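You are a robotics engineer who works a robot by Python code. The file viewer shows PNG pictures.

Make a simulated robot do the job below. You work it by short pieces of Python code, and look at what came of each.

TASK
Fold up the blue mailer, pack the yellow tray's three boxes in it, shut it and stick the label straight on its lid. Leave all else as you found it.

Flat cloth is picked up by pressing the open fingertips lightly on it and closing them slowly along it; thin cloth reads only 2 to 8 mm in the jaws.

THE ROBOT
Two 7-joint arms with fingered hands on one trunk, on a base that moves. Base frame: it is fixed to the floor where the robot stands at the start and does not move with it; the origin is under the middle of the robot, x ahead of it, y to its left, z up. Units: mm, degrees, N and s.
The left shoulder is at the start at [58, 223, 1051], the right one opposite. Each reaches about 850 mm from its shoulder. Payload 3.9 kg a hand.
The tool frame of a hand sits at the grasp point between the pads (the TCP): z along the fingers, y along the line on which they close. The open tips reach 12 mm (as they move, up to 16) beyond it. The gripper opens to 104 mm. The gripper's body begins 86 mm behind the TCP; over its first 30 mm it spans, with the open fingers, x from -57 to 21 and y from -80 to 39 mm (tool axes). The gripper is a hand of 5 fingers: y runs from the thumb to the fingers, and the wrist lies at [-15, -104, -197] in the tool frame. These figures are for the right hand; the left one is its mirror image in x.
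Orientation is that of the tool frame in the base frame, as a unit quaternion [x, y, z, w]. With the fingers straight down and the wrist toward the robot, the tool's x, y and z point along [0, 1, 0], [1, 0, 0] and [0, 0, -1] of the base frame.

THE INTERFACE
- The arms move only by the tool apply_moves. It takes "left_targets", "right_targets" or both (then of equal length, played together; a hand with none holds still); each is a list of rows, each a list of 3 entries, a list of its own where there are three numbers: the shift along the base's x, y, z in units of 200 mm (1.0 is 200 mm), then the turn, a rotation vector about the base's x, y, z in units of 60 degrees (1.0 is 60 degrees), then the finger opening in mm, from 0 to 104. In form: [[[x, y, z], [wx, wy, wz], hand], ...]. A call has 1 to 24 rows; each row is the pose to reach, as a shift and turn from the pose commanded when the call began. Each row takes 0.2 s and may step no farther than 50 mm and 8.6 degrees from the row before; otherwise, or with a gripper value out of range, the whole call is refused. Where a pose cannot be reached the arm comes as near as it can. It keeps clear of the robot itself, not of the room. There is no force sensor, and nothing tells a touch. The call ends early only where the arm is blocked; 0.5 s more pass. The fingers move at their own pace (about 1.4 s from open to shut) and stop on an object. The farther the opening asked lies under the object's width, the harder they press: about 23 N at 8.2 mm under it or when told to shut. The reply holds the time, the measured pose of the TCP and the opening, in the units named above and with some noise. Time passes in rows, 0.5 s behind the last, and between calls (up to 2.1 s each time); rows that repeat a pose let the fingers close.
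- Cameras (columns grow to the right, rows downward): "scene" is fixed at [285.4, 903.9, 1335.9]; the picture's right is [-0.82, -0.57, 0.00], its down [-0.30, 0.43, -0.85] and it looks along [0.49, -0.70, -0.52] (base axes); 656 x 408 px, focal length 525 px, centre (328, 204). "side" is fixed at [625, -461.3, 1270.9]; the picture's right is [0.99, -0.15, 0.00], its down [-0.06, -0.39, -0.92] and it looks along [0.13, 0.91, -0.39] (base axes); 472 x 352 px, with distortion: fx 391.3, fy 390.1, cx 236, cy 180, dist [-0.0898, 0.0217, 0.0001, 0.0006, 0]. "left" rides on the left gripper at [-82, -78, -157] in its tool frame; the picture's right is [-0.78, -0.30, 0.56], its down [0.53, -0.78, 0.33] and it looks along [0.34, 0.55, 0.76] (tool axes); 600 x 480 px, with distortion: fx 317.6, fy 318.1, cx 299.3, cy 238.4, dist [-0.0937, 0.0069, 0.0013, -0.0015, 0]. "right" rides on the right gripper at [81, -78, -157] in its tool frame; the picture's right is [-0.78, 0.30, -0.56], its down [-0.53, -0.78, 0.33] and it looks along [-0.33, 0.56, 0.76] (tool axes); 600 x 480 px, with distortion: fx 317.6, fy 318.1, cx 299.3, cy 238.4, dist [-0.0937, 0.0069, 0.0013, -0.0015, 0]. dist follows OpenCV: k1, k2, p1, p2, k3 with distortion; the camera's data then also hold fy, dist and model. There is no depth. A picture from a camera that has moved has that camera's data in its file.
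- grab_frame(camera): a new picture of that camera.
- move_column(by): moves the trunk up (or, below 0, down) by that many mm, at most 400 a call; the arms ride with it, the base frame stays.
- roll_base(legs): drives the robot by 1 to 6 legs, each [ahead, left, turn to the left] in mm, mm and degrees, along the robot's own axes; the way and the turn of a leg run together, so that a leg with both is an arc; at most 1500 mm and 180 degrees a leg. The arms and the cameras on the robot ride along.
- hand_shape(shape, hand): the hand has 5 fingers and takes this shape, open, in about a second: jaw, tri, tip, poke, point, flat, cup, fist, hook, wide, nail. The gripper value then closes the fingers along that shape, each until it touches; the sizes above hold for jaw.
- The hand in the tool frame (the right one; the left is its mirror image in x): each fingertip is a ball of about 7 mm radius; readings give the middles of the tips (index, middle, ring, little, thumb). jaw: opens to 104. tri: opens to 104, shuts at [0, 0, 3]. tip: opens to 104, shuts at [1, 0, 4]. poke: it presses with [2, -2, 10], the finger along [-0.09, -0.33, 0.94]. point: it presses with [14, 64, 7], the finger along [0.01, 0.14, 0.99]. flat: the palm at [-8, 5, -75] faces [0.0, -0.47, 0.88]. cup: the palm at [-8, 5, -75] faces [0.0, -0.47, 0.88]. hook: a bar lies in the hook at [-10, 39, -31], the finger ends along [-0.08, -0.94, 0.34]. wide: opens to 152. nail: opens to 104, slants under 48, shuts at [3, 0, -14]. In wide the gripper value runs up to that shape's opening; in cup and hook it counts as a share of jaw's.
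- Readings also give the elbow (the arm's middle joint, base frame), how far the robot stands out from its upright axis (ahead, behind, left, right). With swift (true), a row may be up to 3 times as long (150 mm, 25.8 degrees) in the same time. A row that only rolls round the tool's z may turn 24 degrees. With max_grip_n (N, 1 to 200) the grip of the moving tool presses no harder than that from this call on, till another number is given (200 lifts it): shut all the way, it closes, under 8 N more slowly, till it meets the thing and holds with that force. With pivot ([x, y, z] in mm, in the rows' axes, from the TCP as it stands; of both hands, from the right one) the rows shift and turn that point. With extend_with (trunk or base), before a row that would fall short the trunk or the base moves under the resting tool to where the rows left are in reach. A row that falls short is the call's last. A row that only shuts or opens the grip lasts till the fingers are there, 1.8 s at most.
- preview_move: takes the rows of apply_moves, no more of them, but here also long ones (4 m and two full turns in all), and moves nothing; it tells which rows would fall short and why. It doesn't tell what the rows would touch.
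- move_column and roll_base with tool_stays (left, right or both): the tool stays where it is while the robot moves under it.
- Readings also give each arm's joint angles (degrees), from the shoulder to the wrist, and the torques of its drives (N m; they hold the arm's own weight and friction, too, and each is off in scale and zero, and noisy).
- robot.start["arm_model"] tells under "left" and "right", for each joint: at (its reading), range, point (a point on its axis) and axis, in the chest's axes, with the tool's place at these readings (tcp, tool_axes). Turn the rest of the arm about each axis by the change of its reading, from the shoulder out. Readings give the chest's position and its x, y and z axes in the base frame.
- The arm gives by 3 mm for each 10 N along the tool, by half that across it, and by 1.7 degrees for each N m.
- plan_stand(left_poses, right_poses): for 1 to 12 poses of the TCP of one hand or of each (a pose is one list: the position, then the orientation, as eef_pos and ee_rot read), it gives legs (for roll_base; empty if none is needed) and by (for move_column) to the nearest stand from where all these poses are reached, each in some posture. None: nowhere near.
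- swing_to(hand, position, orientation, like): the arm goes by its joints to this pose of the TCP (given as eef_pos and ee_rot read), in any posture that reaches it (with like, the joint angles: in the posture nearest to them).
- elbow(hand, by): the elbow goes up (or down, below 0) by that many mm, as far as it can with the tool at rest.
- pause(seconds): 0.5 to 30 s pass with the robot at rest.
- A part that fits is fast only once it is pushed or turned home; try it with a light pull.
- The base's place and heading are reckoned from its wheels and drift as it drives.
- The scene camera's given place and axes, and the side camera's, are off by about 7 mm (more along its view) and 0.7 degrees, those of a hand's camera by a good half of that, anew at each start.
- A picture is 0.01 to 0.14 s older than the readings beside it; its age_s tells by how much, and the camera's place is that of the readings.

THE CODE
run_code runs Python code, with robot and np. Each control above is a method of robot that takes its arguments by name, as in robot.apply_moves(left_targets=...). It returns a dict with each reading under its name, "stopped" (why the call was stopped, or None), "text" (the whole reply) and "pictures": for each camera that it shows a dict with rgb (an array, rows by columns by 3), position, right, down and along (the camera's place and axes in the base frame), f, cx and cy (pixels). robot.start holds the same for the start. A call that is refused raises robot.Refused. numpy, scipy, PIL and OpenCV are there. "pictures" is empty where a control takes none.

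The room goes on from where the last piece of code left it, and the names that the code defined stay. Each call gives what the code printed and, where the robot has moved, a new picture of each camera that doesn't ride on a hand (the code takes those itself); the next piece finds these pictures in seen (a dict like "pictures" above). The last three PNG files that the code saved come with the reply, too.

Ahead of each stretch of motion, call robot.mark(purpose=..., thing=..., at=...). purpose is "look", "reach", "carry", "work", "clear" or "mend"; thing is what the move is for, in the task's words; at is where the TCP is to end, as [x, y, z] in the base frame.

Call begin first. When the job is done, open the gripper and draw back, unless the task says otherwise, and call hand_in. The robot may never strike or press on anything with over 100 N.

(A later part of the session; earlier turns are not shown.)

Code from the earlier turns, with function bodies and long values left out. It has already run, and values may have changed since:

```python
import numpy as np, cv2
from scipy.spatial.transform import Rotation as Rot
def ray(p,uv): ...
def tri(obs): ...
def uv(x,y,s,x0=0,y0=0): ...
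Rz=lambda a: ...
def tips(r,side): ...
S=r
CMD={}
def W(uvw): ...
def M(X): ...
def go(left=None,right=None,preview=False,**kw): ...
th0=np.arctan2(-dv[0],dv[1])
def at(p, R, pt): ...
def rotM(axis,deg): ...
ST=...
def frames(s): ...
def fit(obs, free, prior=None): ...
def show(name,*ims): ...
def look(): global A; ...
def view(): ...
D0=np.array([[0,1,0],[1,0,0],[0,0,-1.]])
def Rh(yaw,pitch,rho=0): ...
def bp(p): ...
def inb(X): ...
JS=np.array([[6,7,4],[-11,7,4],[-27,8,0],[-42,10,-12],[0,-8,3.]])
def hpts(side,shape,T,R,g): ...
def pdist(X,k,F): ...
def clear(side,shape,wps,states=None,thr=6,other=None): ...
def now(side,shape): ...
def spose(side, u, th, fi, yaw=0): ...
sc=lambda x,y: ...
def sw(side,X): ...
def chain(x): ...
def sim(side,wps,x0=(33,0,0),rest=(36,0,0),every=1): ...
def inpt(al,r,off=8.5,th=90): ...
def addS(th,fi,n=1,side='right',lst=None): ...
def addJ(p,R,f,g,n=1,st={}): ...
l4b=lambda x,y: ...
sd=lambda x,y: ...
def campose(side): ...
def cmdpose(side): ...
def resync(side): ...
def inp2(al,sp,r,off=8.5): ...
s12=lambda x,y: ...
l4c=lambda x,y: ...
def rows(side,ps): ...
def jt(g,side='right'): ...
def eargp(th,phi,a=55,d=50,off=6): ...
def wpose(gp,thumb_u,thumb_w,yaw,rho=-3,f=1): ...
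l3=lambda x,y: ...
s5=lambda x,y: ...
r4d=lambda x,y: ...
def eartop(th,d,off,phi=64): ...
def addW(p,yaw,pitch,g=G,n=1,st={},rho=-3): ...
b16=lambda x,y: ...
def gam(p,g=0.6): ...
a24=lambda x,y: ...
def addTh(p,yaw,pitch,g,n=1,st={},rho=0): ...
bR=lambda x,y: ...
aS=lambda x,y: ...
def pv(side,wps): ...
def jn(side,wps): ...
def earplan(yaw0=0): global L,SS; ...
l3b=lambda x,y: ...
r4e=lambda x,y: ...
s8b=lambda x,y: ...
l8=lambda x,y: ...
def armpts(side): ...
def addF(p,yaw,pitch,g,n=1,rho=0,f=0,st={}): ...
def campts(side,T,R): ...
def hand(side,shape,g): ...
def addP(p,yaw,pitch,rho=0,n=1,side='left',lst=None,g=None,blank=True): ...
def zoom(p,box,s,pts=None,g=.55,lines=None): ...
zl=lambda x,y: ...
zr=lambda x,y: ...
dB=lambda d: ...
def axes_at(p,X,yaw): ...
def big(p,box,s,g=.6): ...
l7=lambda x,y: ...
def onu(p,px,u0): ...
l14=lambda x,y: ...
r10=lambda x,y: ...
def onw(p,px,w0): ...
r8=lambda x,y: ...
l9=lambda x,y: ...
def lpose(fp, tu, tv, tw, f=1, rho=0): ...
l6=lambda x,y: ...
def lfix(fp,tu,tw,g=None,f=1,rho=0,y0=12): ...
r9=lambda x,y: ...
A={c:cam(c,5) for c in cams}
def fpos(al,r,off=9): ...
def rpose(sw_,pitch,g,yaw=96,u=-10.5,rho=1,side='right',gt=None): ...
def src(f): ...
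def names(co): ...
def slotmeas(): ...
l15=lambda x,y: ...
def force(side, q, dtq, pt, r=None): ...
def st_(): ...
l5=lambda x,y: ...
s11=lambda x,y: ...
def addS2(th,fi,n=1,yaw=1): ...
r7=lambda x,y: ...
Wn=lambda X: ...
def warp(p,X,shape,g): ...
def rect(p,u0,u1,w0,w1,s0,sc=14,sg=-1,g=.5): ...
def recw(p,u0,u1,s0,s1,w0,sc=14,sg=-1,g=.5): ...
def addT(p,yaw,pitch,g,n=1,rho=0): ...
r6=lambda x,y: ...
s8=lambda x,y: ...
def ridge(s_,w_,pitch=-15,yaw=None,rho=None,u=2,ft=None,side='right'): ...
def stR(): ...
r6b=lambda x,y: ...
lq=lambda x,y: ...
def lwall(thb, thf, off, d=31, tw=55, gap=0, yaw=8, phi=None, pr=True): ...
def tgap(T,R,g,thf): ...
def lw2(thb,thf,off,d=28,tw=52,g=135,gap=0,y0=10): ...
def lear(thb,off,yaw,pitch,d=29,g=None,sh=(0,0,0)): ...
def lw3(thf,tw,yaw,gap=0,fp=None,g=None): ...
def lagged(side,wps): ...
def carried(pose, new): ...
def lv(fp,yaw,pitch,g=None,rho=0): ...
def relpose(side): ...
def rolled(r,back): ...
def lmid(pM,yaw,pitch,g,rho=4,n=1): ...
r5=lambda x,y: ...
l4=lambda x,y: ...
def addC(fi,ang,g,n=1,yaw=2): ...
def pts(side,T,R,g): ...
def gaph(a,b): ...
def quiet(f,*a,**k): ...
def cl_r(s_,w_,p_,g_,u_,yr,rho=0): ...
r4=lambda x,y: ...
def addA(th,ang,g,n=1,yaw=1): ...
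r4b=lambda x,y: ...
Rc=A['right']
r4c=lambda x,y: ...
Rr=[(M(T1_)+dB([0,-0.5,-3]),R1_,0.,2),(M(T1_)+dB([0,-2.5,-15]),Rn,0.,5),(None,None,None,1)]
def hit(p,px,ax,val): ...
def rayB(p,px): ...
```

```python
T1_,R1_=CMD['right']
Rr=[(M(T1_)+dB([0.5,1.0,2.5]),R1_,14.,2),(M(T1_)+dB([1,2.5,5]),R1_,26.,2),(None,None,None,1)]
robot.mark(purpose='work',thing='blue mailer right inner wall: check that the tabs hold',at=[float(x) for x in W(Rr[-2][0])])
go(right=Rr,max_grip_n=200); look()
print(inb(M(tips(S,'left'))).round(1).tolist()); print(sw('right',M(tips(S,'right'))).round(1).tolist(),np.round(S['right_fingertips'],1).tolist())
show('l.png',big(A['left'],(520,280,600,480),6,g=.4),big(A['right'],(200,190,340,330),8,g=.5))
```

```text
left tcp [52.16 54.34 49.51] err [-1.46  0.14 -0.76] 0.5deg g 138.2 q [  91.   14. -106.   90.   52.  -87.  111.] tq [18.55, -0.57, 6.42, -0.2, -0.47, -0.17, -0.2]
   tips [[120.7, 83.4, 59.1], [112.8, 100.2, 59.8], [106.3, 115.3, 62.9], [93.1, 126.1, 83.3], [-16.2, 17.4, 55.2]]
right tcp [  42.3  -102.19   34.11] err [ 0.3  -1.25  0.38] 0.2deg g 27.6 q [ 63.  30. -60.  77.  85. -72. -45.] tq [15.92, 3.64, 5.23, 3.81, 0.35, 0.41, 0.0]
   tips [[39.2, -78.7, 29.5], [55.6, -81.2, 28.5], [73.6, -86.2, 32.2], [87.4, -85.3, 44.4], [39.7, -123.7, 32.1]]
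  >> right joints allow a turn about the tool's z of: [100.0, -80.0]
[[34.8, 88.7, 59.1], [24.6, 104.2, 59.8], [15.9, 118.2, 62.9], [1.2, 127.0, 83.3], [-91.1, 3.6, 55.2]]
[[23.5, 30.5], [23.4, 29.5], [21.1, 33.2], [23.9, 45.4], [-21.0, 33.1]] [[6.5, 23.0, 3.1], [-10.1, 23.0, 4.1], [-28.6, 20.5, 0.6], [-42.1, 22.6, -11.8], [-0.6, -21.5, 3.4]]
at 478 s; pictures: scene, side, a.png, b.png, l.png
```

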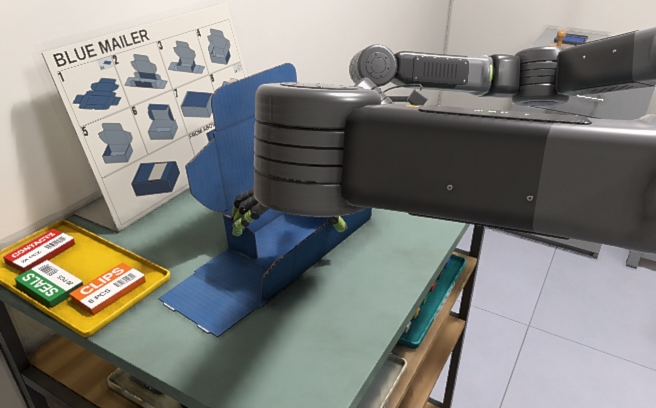

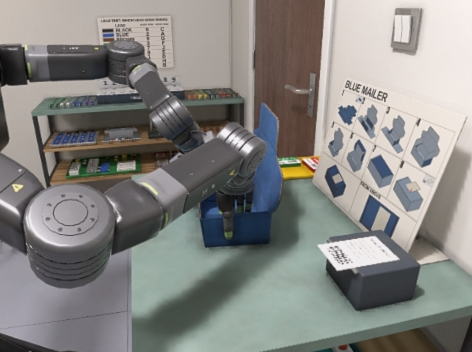

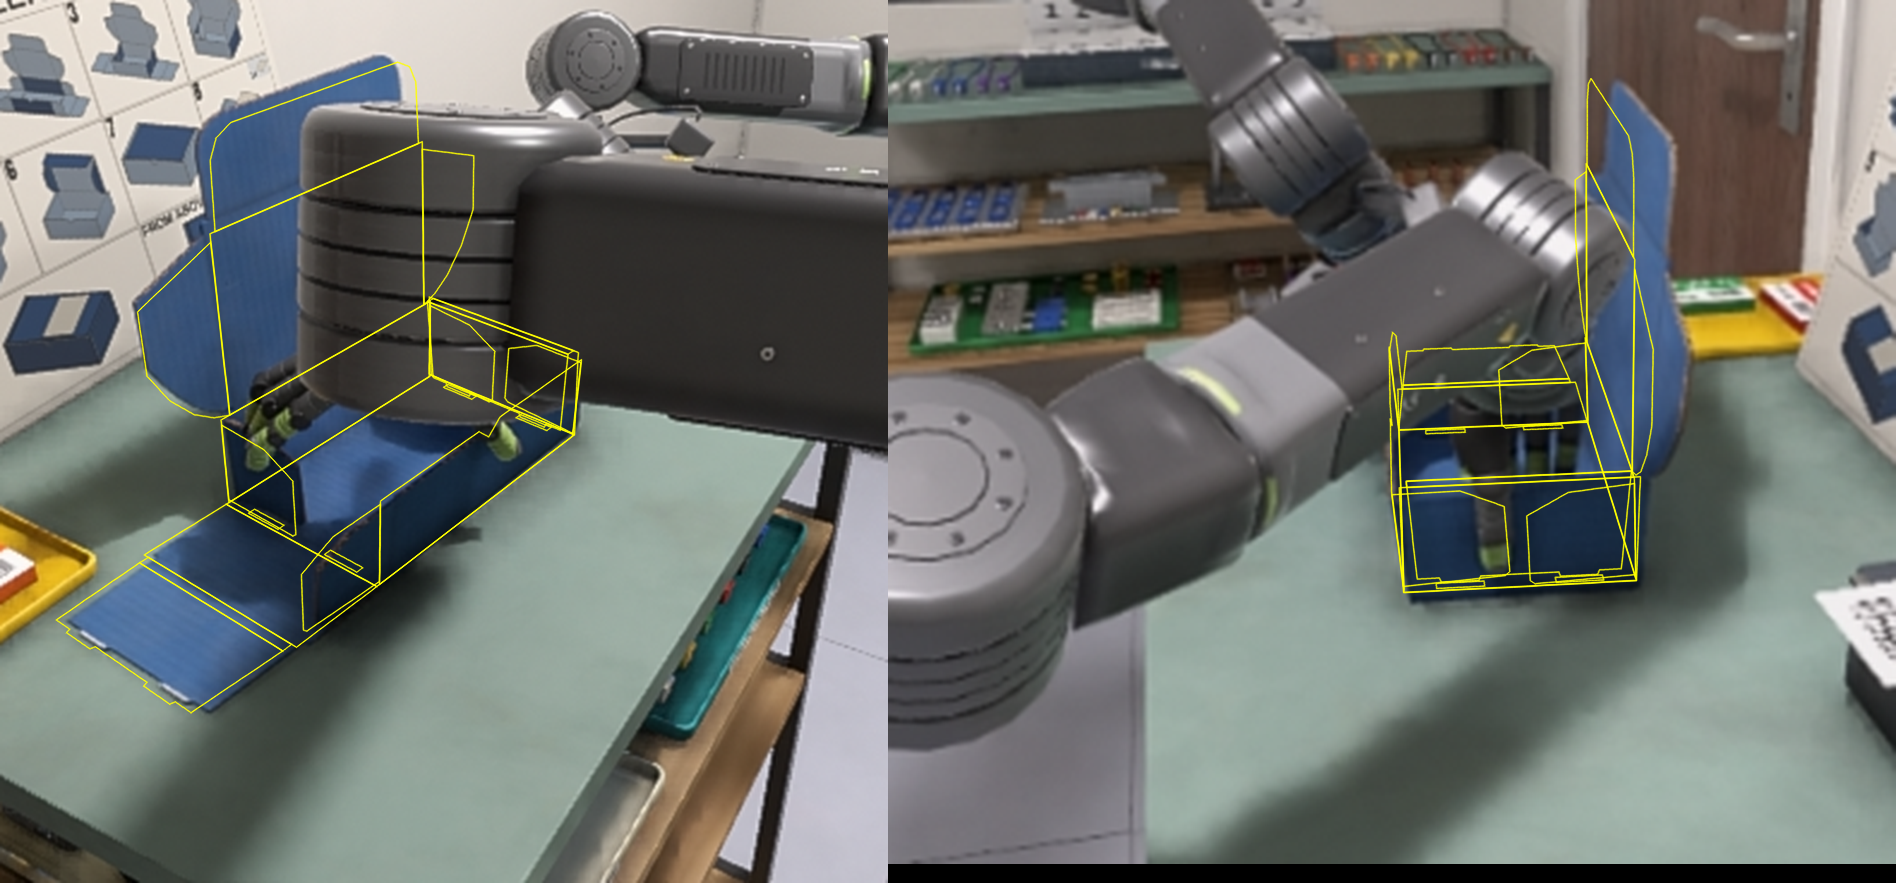

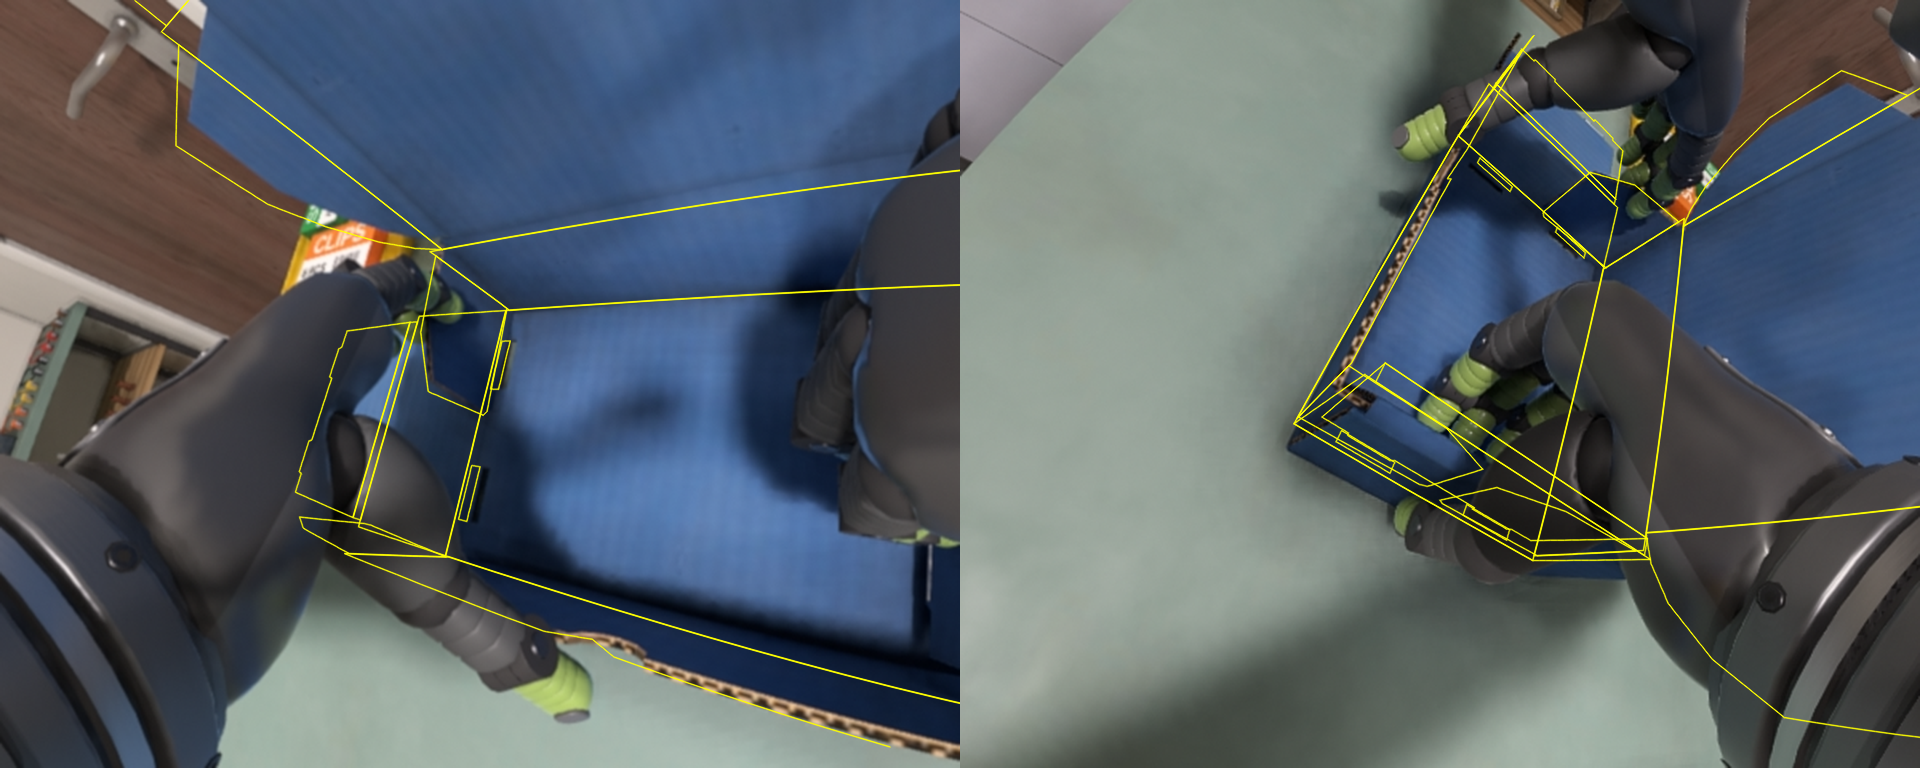

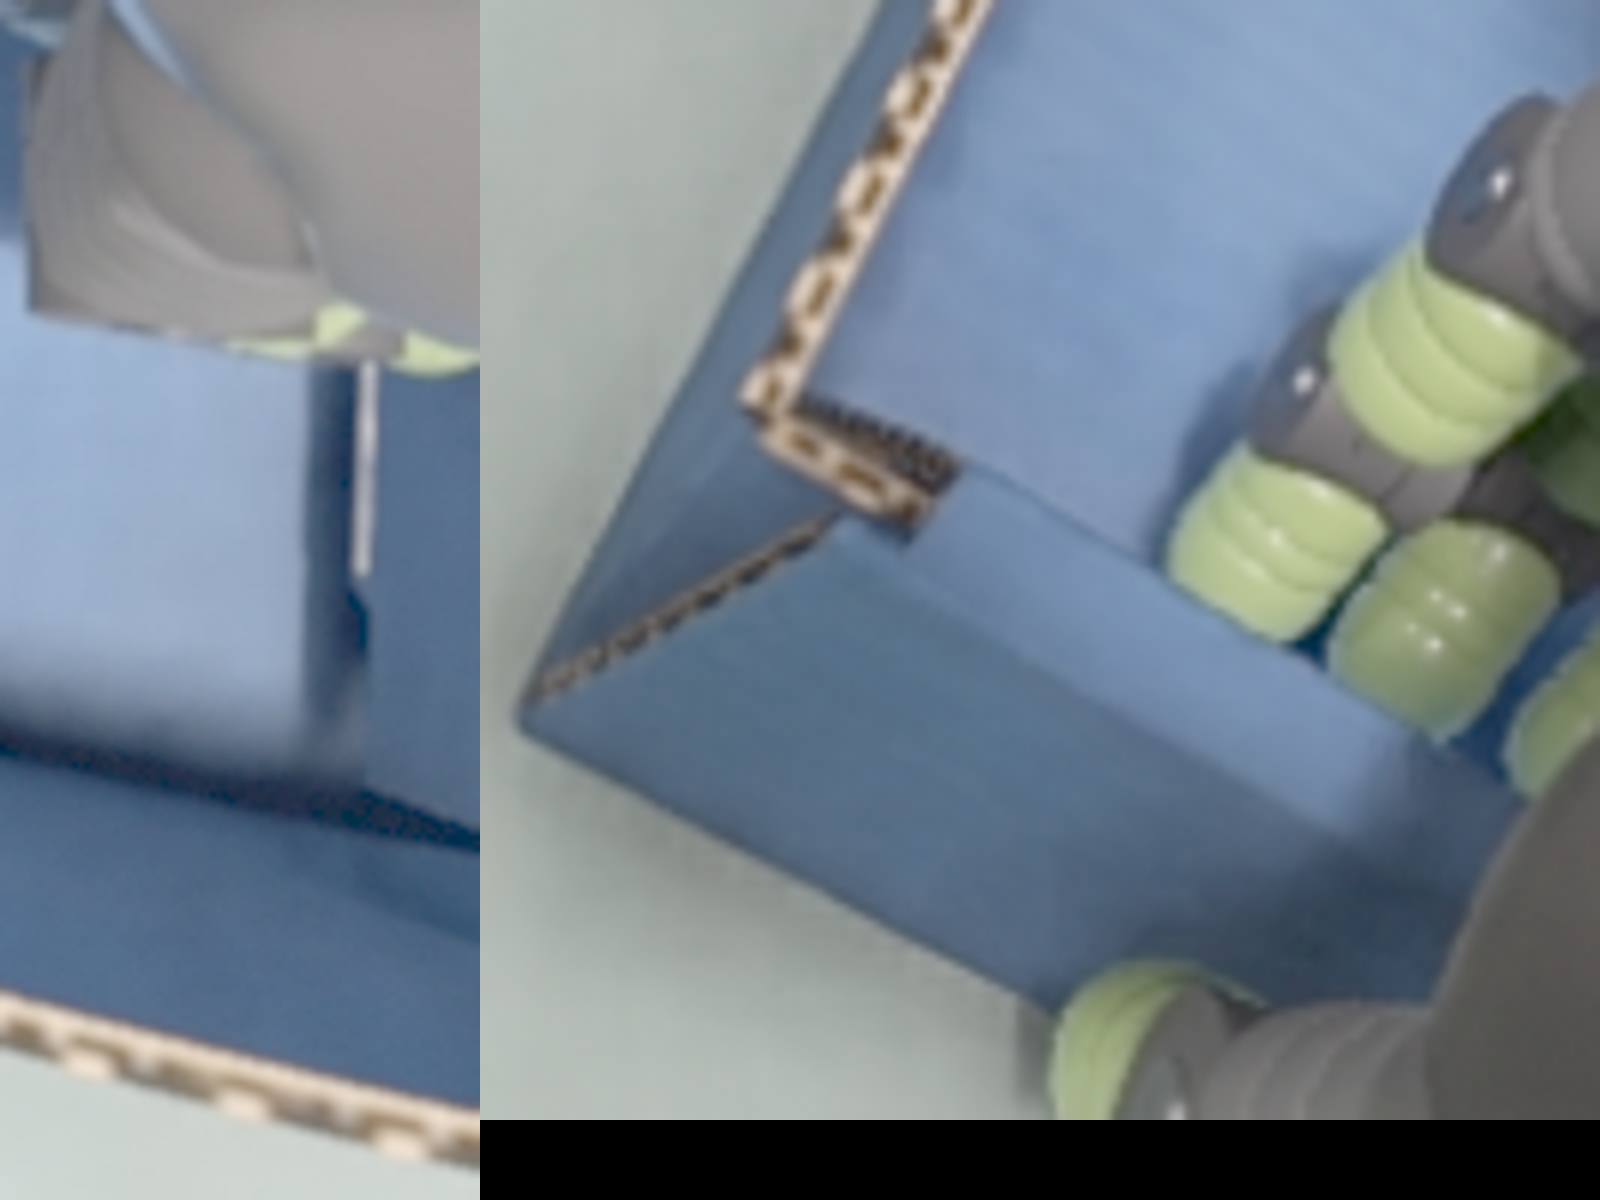

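```python
P=A['left']; Rc=A['right']; Sc=A['scene']; Sd=A['side']; r8=lambda x,y:np.array(uv(x-480,y,8,200,190)); l6=lambda x,y:np.array(uv(x,y,6,520,280))
obs=[(P,b16(189,120),'dustL',(236,155.3)),(P,b16(643,656),'front',(-134,-11,-1)),(P,b16(480,493),'base',(-35,101.8)),(P,l6(365,790),'inR',(-60,-248,-2)),
(Rc,r8(768,405),'front',(-134,-104.5,-1.5)),(Rc,r8(515,724),'outR',(-68,-107,-2)),(Rc,r8(845,520),'outR',(-68,-176,-1)),(Rc,bR(1846,84),'dustL',(236,155.3)),(Sc,a24(66,613),'inL',(60,248)),(Sc,a24(210,713),'inL',(-60,248)),(Sc,a24(134,305),'dustL',(236,155.3)),(Sd,aS(1617,84),'tuck',(326,73)),(Sd,aS(1411,602),'outR',(-68,-107,-2)),(Sd,aS(1643,587),'outR',(68,-107,-2))]
ST.update(outR=85,w=0,roll=0,back=86,spR=60,inR=105)
fit(obs,['u','v','yaw','front','back','outR','inR']); yB=ST['yaw']
print(chain((ST['outR'],ST['spR'],ST['inR'])).round(1)); print(inb(M(tips(S,'left'))).round(1).tolist()); print(inb(M(tips(S,'right'))).round(1).tolist(),sw('right',M(tips(S,'right'))).round(1).tolist(),relpose('right'),relpose('left')); view()
show('l.png',big(P,(210,130,330,270),8,g=.45),big(Rc,(400,60,500,160),8,g=.45))
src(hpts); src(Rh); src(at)
```

```text
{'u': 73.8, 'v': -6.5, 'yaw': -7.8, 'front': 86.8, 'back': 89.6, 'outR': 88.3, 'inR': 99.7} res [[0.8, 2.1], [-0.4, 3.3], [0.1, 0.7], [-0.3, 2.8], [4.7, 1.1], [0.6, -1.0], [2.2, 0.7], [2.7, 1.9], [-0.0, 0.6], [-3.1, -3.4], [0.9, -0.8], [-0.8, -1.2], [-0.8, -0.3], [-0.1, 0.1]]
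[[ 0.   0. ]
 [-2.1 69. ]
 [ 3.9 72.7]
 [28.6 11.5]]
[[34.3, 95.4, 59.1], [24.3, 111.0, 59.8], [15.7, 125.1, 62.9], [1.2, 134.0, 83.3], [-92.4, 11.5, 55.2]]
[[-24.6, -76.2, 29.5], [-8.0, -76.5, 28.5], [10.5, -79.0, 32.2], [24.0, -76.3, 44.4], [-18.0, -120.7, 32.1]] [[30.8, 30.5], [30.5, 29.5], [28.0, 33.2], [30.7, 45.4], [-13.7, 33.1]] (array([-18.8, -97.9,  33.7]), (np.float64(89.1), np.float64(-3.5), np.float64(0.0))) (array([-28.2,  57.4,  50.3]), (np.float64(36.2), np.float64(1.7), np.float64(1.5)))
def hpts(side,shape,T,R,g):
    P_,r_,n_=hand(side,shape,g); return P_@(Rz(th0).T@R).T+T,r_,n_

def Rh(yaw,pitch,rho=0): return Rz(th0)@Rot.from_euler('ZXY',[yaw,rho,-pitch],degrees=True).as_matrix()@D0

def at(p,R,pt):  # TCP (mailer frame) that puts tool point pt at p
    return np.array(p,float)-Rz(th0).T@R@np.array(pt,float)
at 478 s; pictures: a.png, b.png, l.png
```

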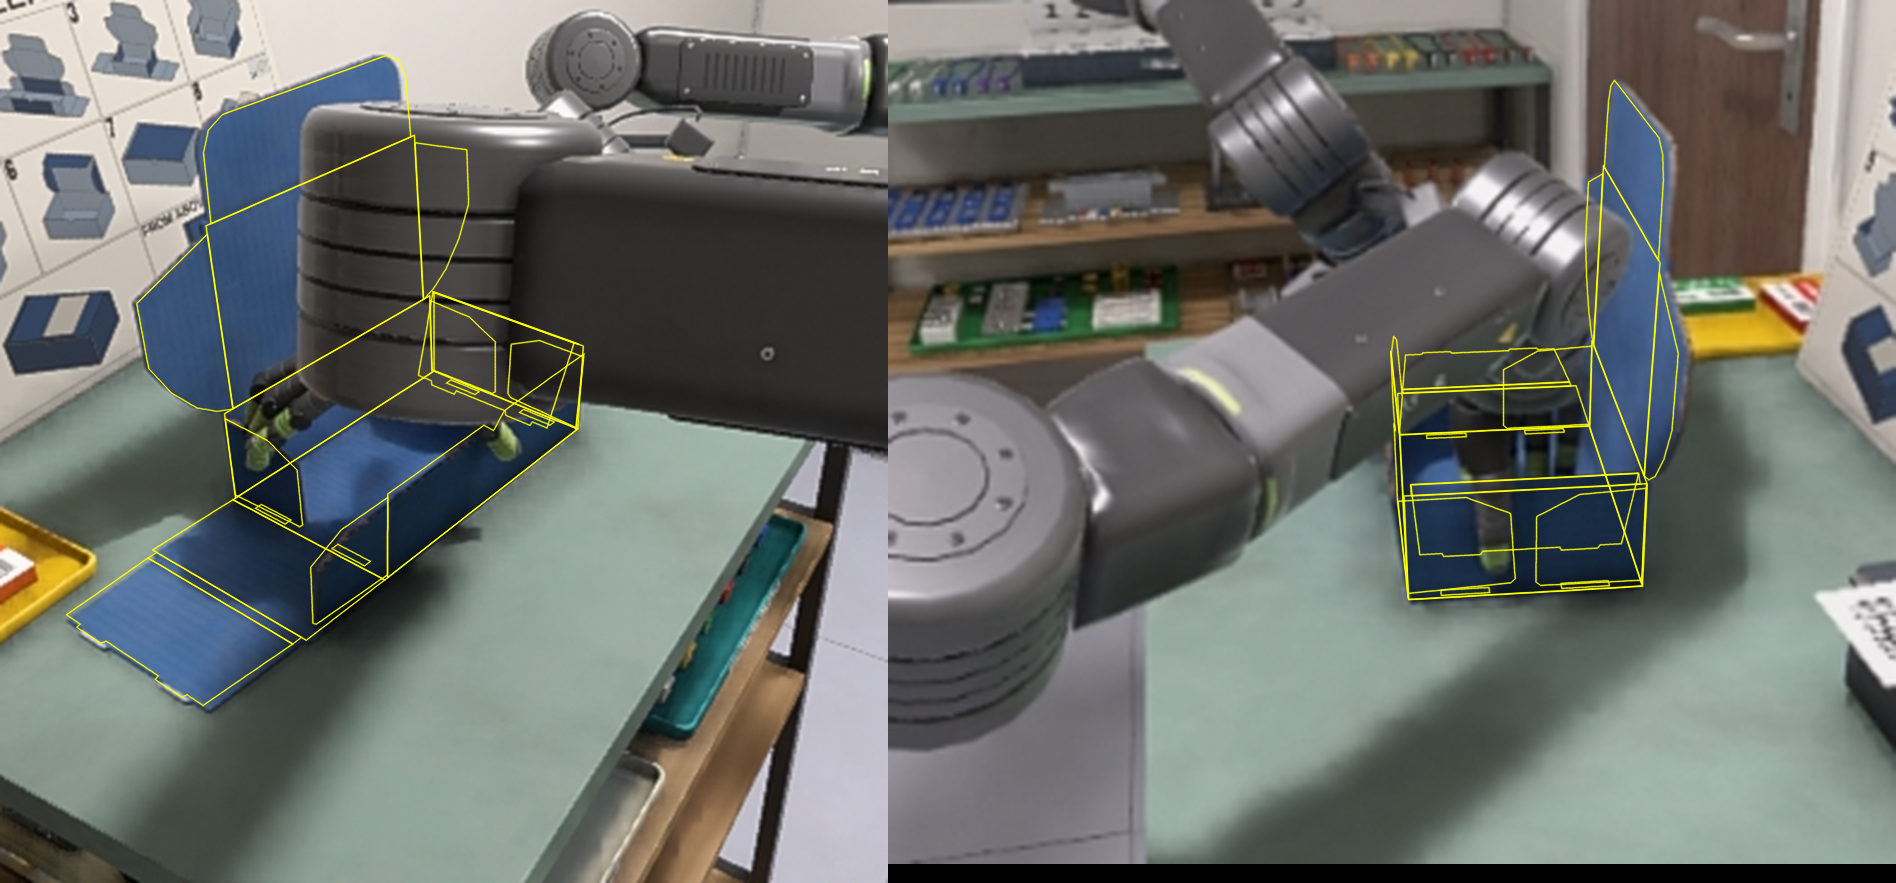

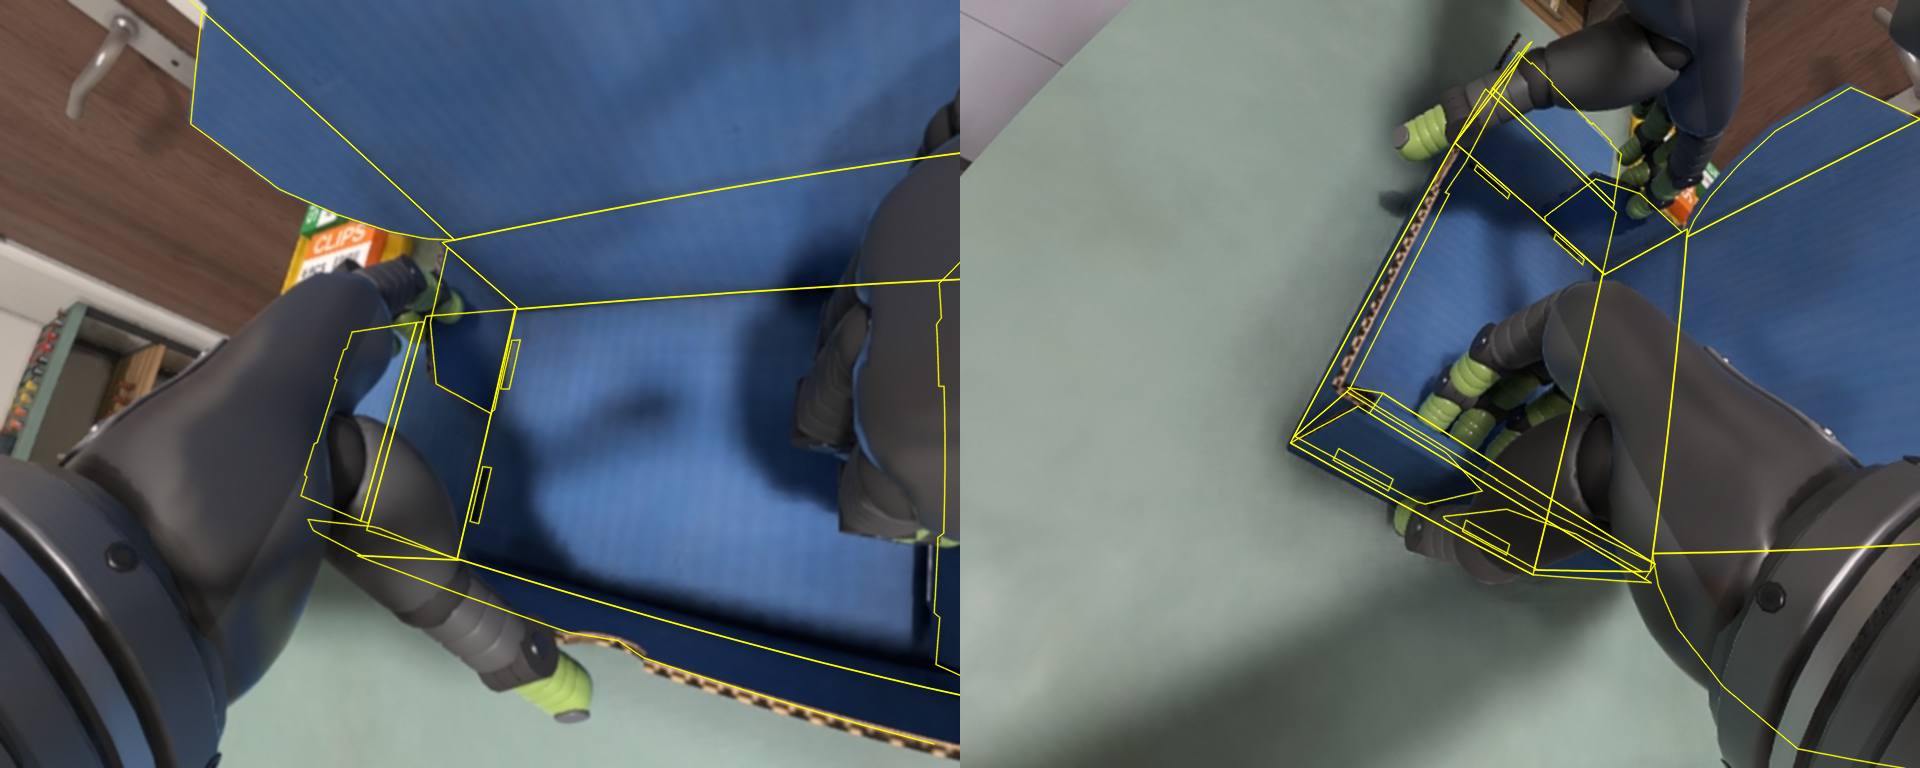

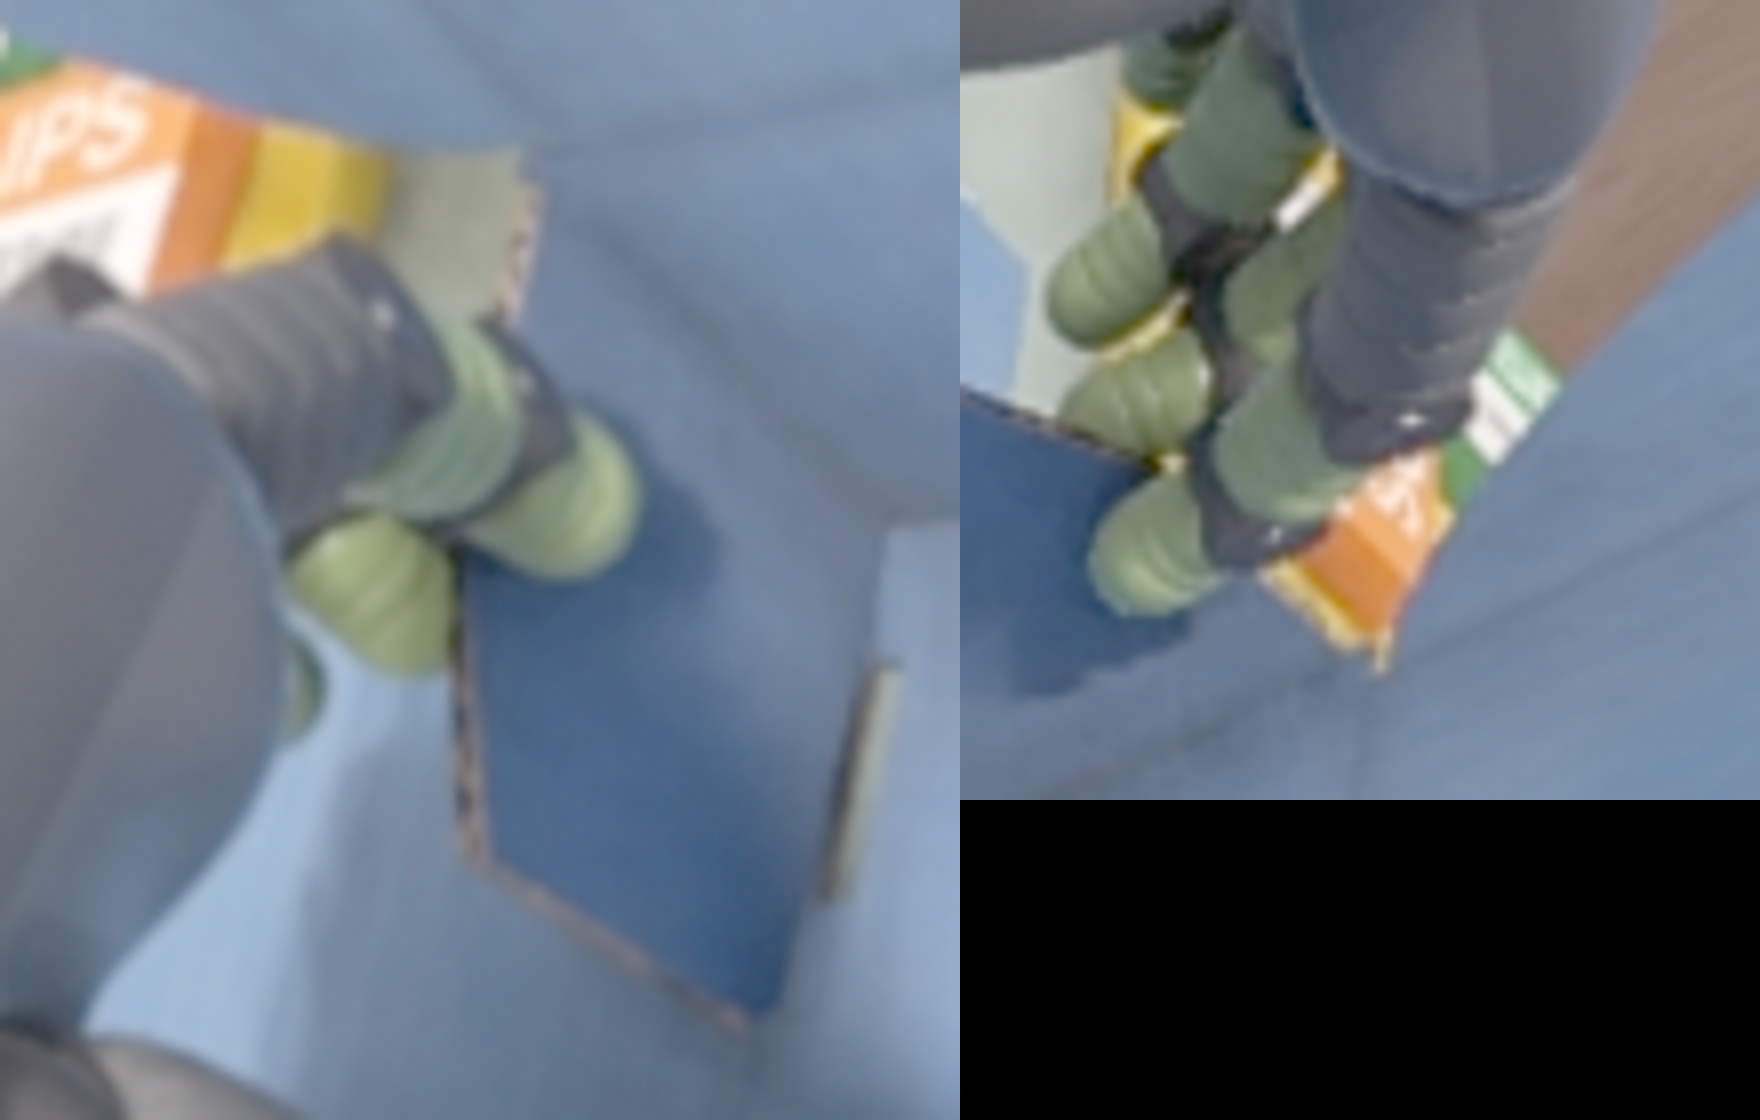

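```python
ST.update(front=85,outR=85)
def Rp(al,rho,yaw=0,side='right'):
    sg=1 if side=='right' else -1
    return Rz(th0)@Rz(np.radians(yB))@rotM([1,0,0],sg*al)@Rot.from_euler('ZX',[sg*(90+yaw),sg*rho],degrees=True).as_matrix()@D0
def pin(p,idx,al,rho,g,n=1,yaw=0,side='right',gt=None):
    # digit idx at (u,s,w)
    sg=1 if side=='right' else -1
    R=Rp(al,rho,yaw,side); t=jt(g if gt is None else gt,side); T=at(bp([p[0],-sg*(107-p[1]),p[2]-1]),R,t[idx]); X=T+t@(Rz(th0).T@R).T
    print('g',g,np.c_[inb(X)[:,0],sw(side,X)].round(1).tolist(),'tcp',sw(side,T).round(1)[0]); return T,R,float(g),n
print(np.degrees(Rot.from_matrix(Rp(-3.5,0,-0.9)@CMD['right'][1].T).magnitude()), JS.round(1).tolist())
Rr=[pin((-18,-12.5,33),4,11,-14,26,2),pin((-18,-12,33),4,26,-28,24,3),pin((-18,-10.5,45),4,10,-28,17,3),pin((-18,-8.8,46),4,10,-28,6,2)]
L=[]
LP=now('left','jaw')
clear('right','jaw',Rr,None,thr=14,other=LP[:2]); go(right=Rr,preview=True)
```

```text
0.06469411674983375 [[6.0, 7.0, 4.0], [-11.0, 7.0, 4.0], [-27.0, 8.0, 0.0], [-42.0, 10.0, -12.0], [0.0, -8.0, 3.0]]
g 26 [[-23.6, 28.2, 38.4], [-7.0, 27.5, 42.2], [7.8, 27.0, 50.1], [19.0, 24.5, 66.9], [-18.0, -12.5, 33.0]] tcp [ 7.6 39.6]
g 24 [[-22.8, 24.7, 46.8], [-7.7, 21.3, 53.8], [4.7, 17.3, 64.2], [11.6, 9.7, 81.7], [-18.0, -12.0, 33.0]] tcp [ 4.9 44. ]
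g 17 [[-22.8, 21.7, 46.9], [-7.7, 20.3, 54.6], [4.7, 19.3, 65.8], [11.7, 17.3, 84.3], [-18.0, -10.5, 45.0]] tcp [ 5.3 50.3]
g 6 [[-22.8, 12.5, 46.0], [-7.8, 11.1, 53.8], [4.5, 10.2, 64.9], [11.9, 8.8, 82.9], [-18.0, -8.8, 46.0]] tcp [ 1.6 50.5]
0 wp 0 {'earRF': (5.1, 't2'), 'outR': (-0.2, 't2'), 'spR': (2.8, 't2'), 'inR': (-1.2, 'm2')}
1 wp 0 {'earRF': (5.4, 't2'), 'outR': (0.0, 't2'), 'spR': (6.0, 't2'), 'inR': (0.1, 'i2')}
2 wp 0 {'earRF': (5.5, 't2'), 'outR': (0.2, 't2'), 'spR': (9.2, 't2'), 'inR': (1.0, 'i2')}
3 wp 1 {'earRF': (5.4, 't2'), 'outR': (0.1, 't2'), 'spR': (12.2, 't2'), 'inR': (1.8, 'i2')}
4 wp 1 {'earRF': (5.3, 't2'), 'outR': (-0.0, 't2'), 'spR': (7.9, 'l2'), 'inR': (1.9, 'i2'), 'earRB': (13.2, 'r2')}
5 wp 1 {'earRF': (5.0, 't2'), 'earRB': (12.6, 'r2'), 'outR': (-0.3, 't2'), 'spR': (4.7, 'l2'), 'inR': (1.9, 'm2')}
6 wp 2 {'earRF': (4.7, 't2'), 'earRB': (13.0, 'r2'), 'outR': (-1.0, 't2'), 'spR': (5.7, 'l2'), 'inR': (1.3, 'i2')}
7 wp 2 {'earRF': (4.2, 't2'), 'earRB': (13.9, 'r2'), 'outR': (-1.8, 't2'), 'spR': (8.4, 'l2'), 'inR': (0.4, 'i2')}
8 wp 2 {'earRF': (3.5, 't2'), 'outR': (-2.9, 't2'), 'spR': (5.8, 't2'), 'inR': (-0.6, 'i2')}
9 wp 3 {'earRF': (2.7, 't2'), 'earRB': (11.5, 'r2'), 'outR': (-3.8, 't2'), 'spR': (5.3, 't2'), 'inR': (-5.0, 'i2')}
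10 wp 3 {'earRF': (1.8, 't2'), 'earRB': (8.5, 'r2'), 'outR': (-4.7, 't2'), 'spR': (4.7, 'l2'), 'inR': (-7.8, 'i2')}
11 rows: every row is in reach
right fingertips at the last pose, as now bent (base frame): [[714.0, 240.0, 869.0], [729.0, 239.0, 877.0], [742.0, 235.0, 888.0], [748.0, 235.0, 905.0], [716.0, 199.0, 866.0]]
at 478 s; pictures: scene, side
```

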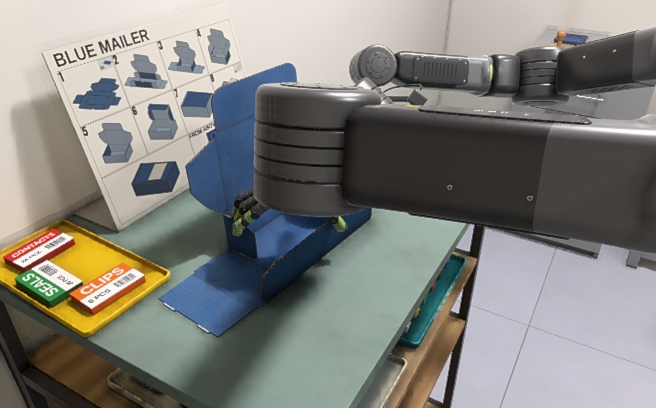

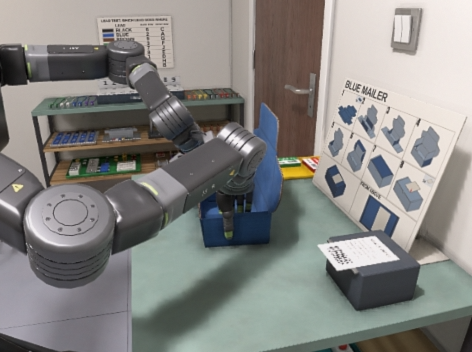

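```python
p_,(y_,pi_,ro_)=relpose('left'); T0_,R0_=CMD['left']; t=jt(138,'left'); f_=(t[0]+t[1])/2
Rn=Rh(yB+y_,pi_+0.8,ro_); Tn=at(M(T0_)+Rz(th0).T@R0_@f_+[0,0,-0.5],Rn,f_); L=[(Tn,Rn,138.,3)]
Rr[-1]=pin((-18,-8.3,46),4,10,-28,6,2); Rr.append((None,None,0.,1)); Rr.append((None,None,0.,2))
robot.mark(purpose='mend',thing='blue mailer right inner wall',at=[float(x) for x in W(Rr[3][0])])
go(left=L,right=Rr); ST.update(outR=90,spR=70,inR=110); look()
print(inb(M(tips(S,'left'))).round(1).tolist()); X=M(tips(S,'right')); print(np.c_[inb(X)[:,0],sw('right',X)].round(1).tolist(),np.round(S['right_fingertips'],1).tolist())
show('l.png',big(A['left'],(520,280,600,480),6,g=.4),big(A['right'],(220,160,400,340),7,g=.5))
```

```text
g 6 [[-22.8, 13.0, 46.0], [-7.8, 11.6, 53.8], [4.5, 10.7, 64.9], [11.9, 9.3, 82.9], [-18.0, -8.3, 46.0]] tcp [ 2.1 50.5]
left tcp [53.48 53.32 50.11] err [-0.24 -0.95  1.37] 0.5deg g 140.3 q [  91.   14. -107.   90.   51.  -86.  111.] tq [17.56, -0.36, 5.73, -0.9, -0.41, -0.38, 0.01]
   tips [[123.0, 84.3, 62.2], [114.5, 98.4, 61.4], [108.1, 113.6, 64.6], [94.8, 124.4, 84.9], [-16.2, 15.7, 57.3]]
right tcp [  41.35 -107.43   49.41] err [ 0.86  0.42 -0.06] 0.6deg g 12.0 q [ 47.  43. -53. 102.  69. -46. -47.] tq [14.36, 5.23, 7.32, 5.23, 0.26, 1.4, 0.33]
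   tips [[38.6, -96.5, 45.6], [53.5, -97.1, 53.9], [66.4, -99.5, 64.1], [73.4, -101.2, 82.8], [41.3, -117.7, 46.2]]
  >> left joints allow a turn about the tool's z of: [80.0, -100.0]
  >> right joints allow a turn about the tool's z of: [110.0, -140.0]
[[36.4, 96.6, 62.2], [26.2, 109.5, 61.4], [17.7, 123.7, 64.6], [3.1, 132.5, 84.9], [-92.2, 9.9, 57.3]]
[[-22.8, 13.1, 46.6], [-7.9, 14.5, 54.9], [5.2, 13.9, 65.1], [12.3, 13.1, 83.8], [-17.3, -7.6, 47.2]] [[6.3, 9.7, 2.9], [-10.6, 12.4, 2.9], [-27.0, 13.4, 0.1], [-42.0, 15.7, -12.9], [-0.4, -10.6, 1.9]]
at 482 s; pictures: scene, side, a.png, b.png, l.png
```

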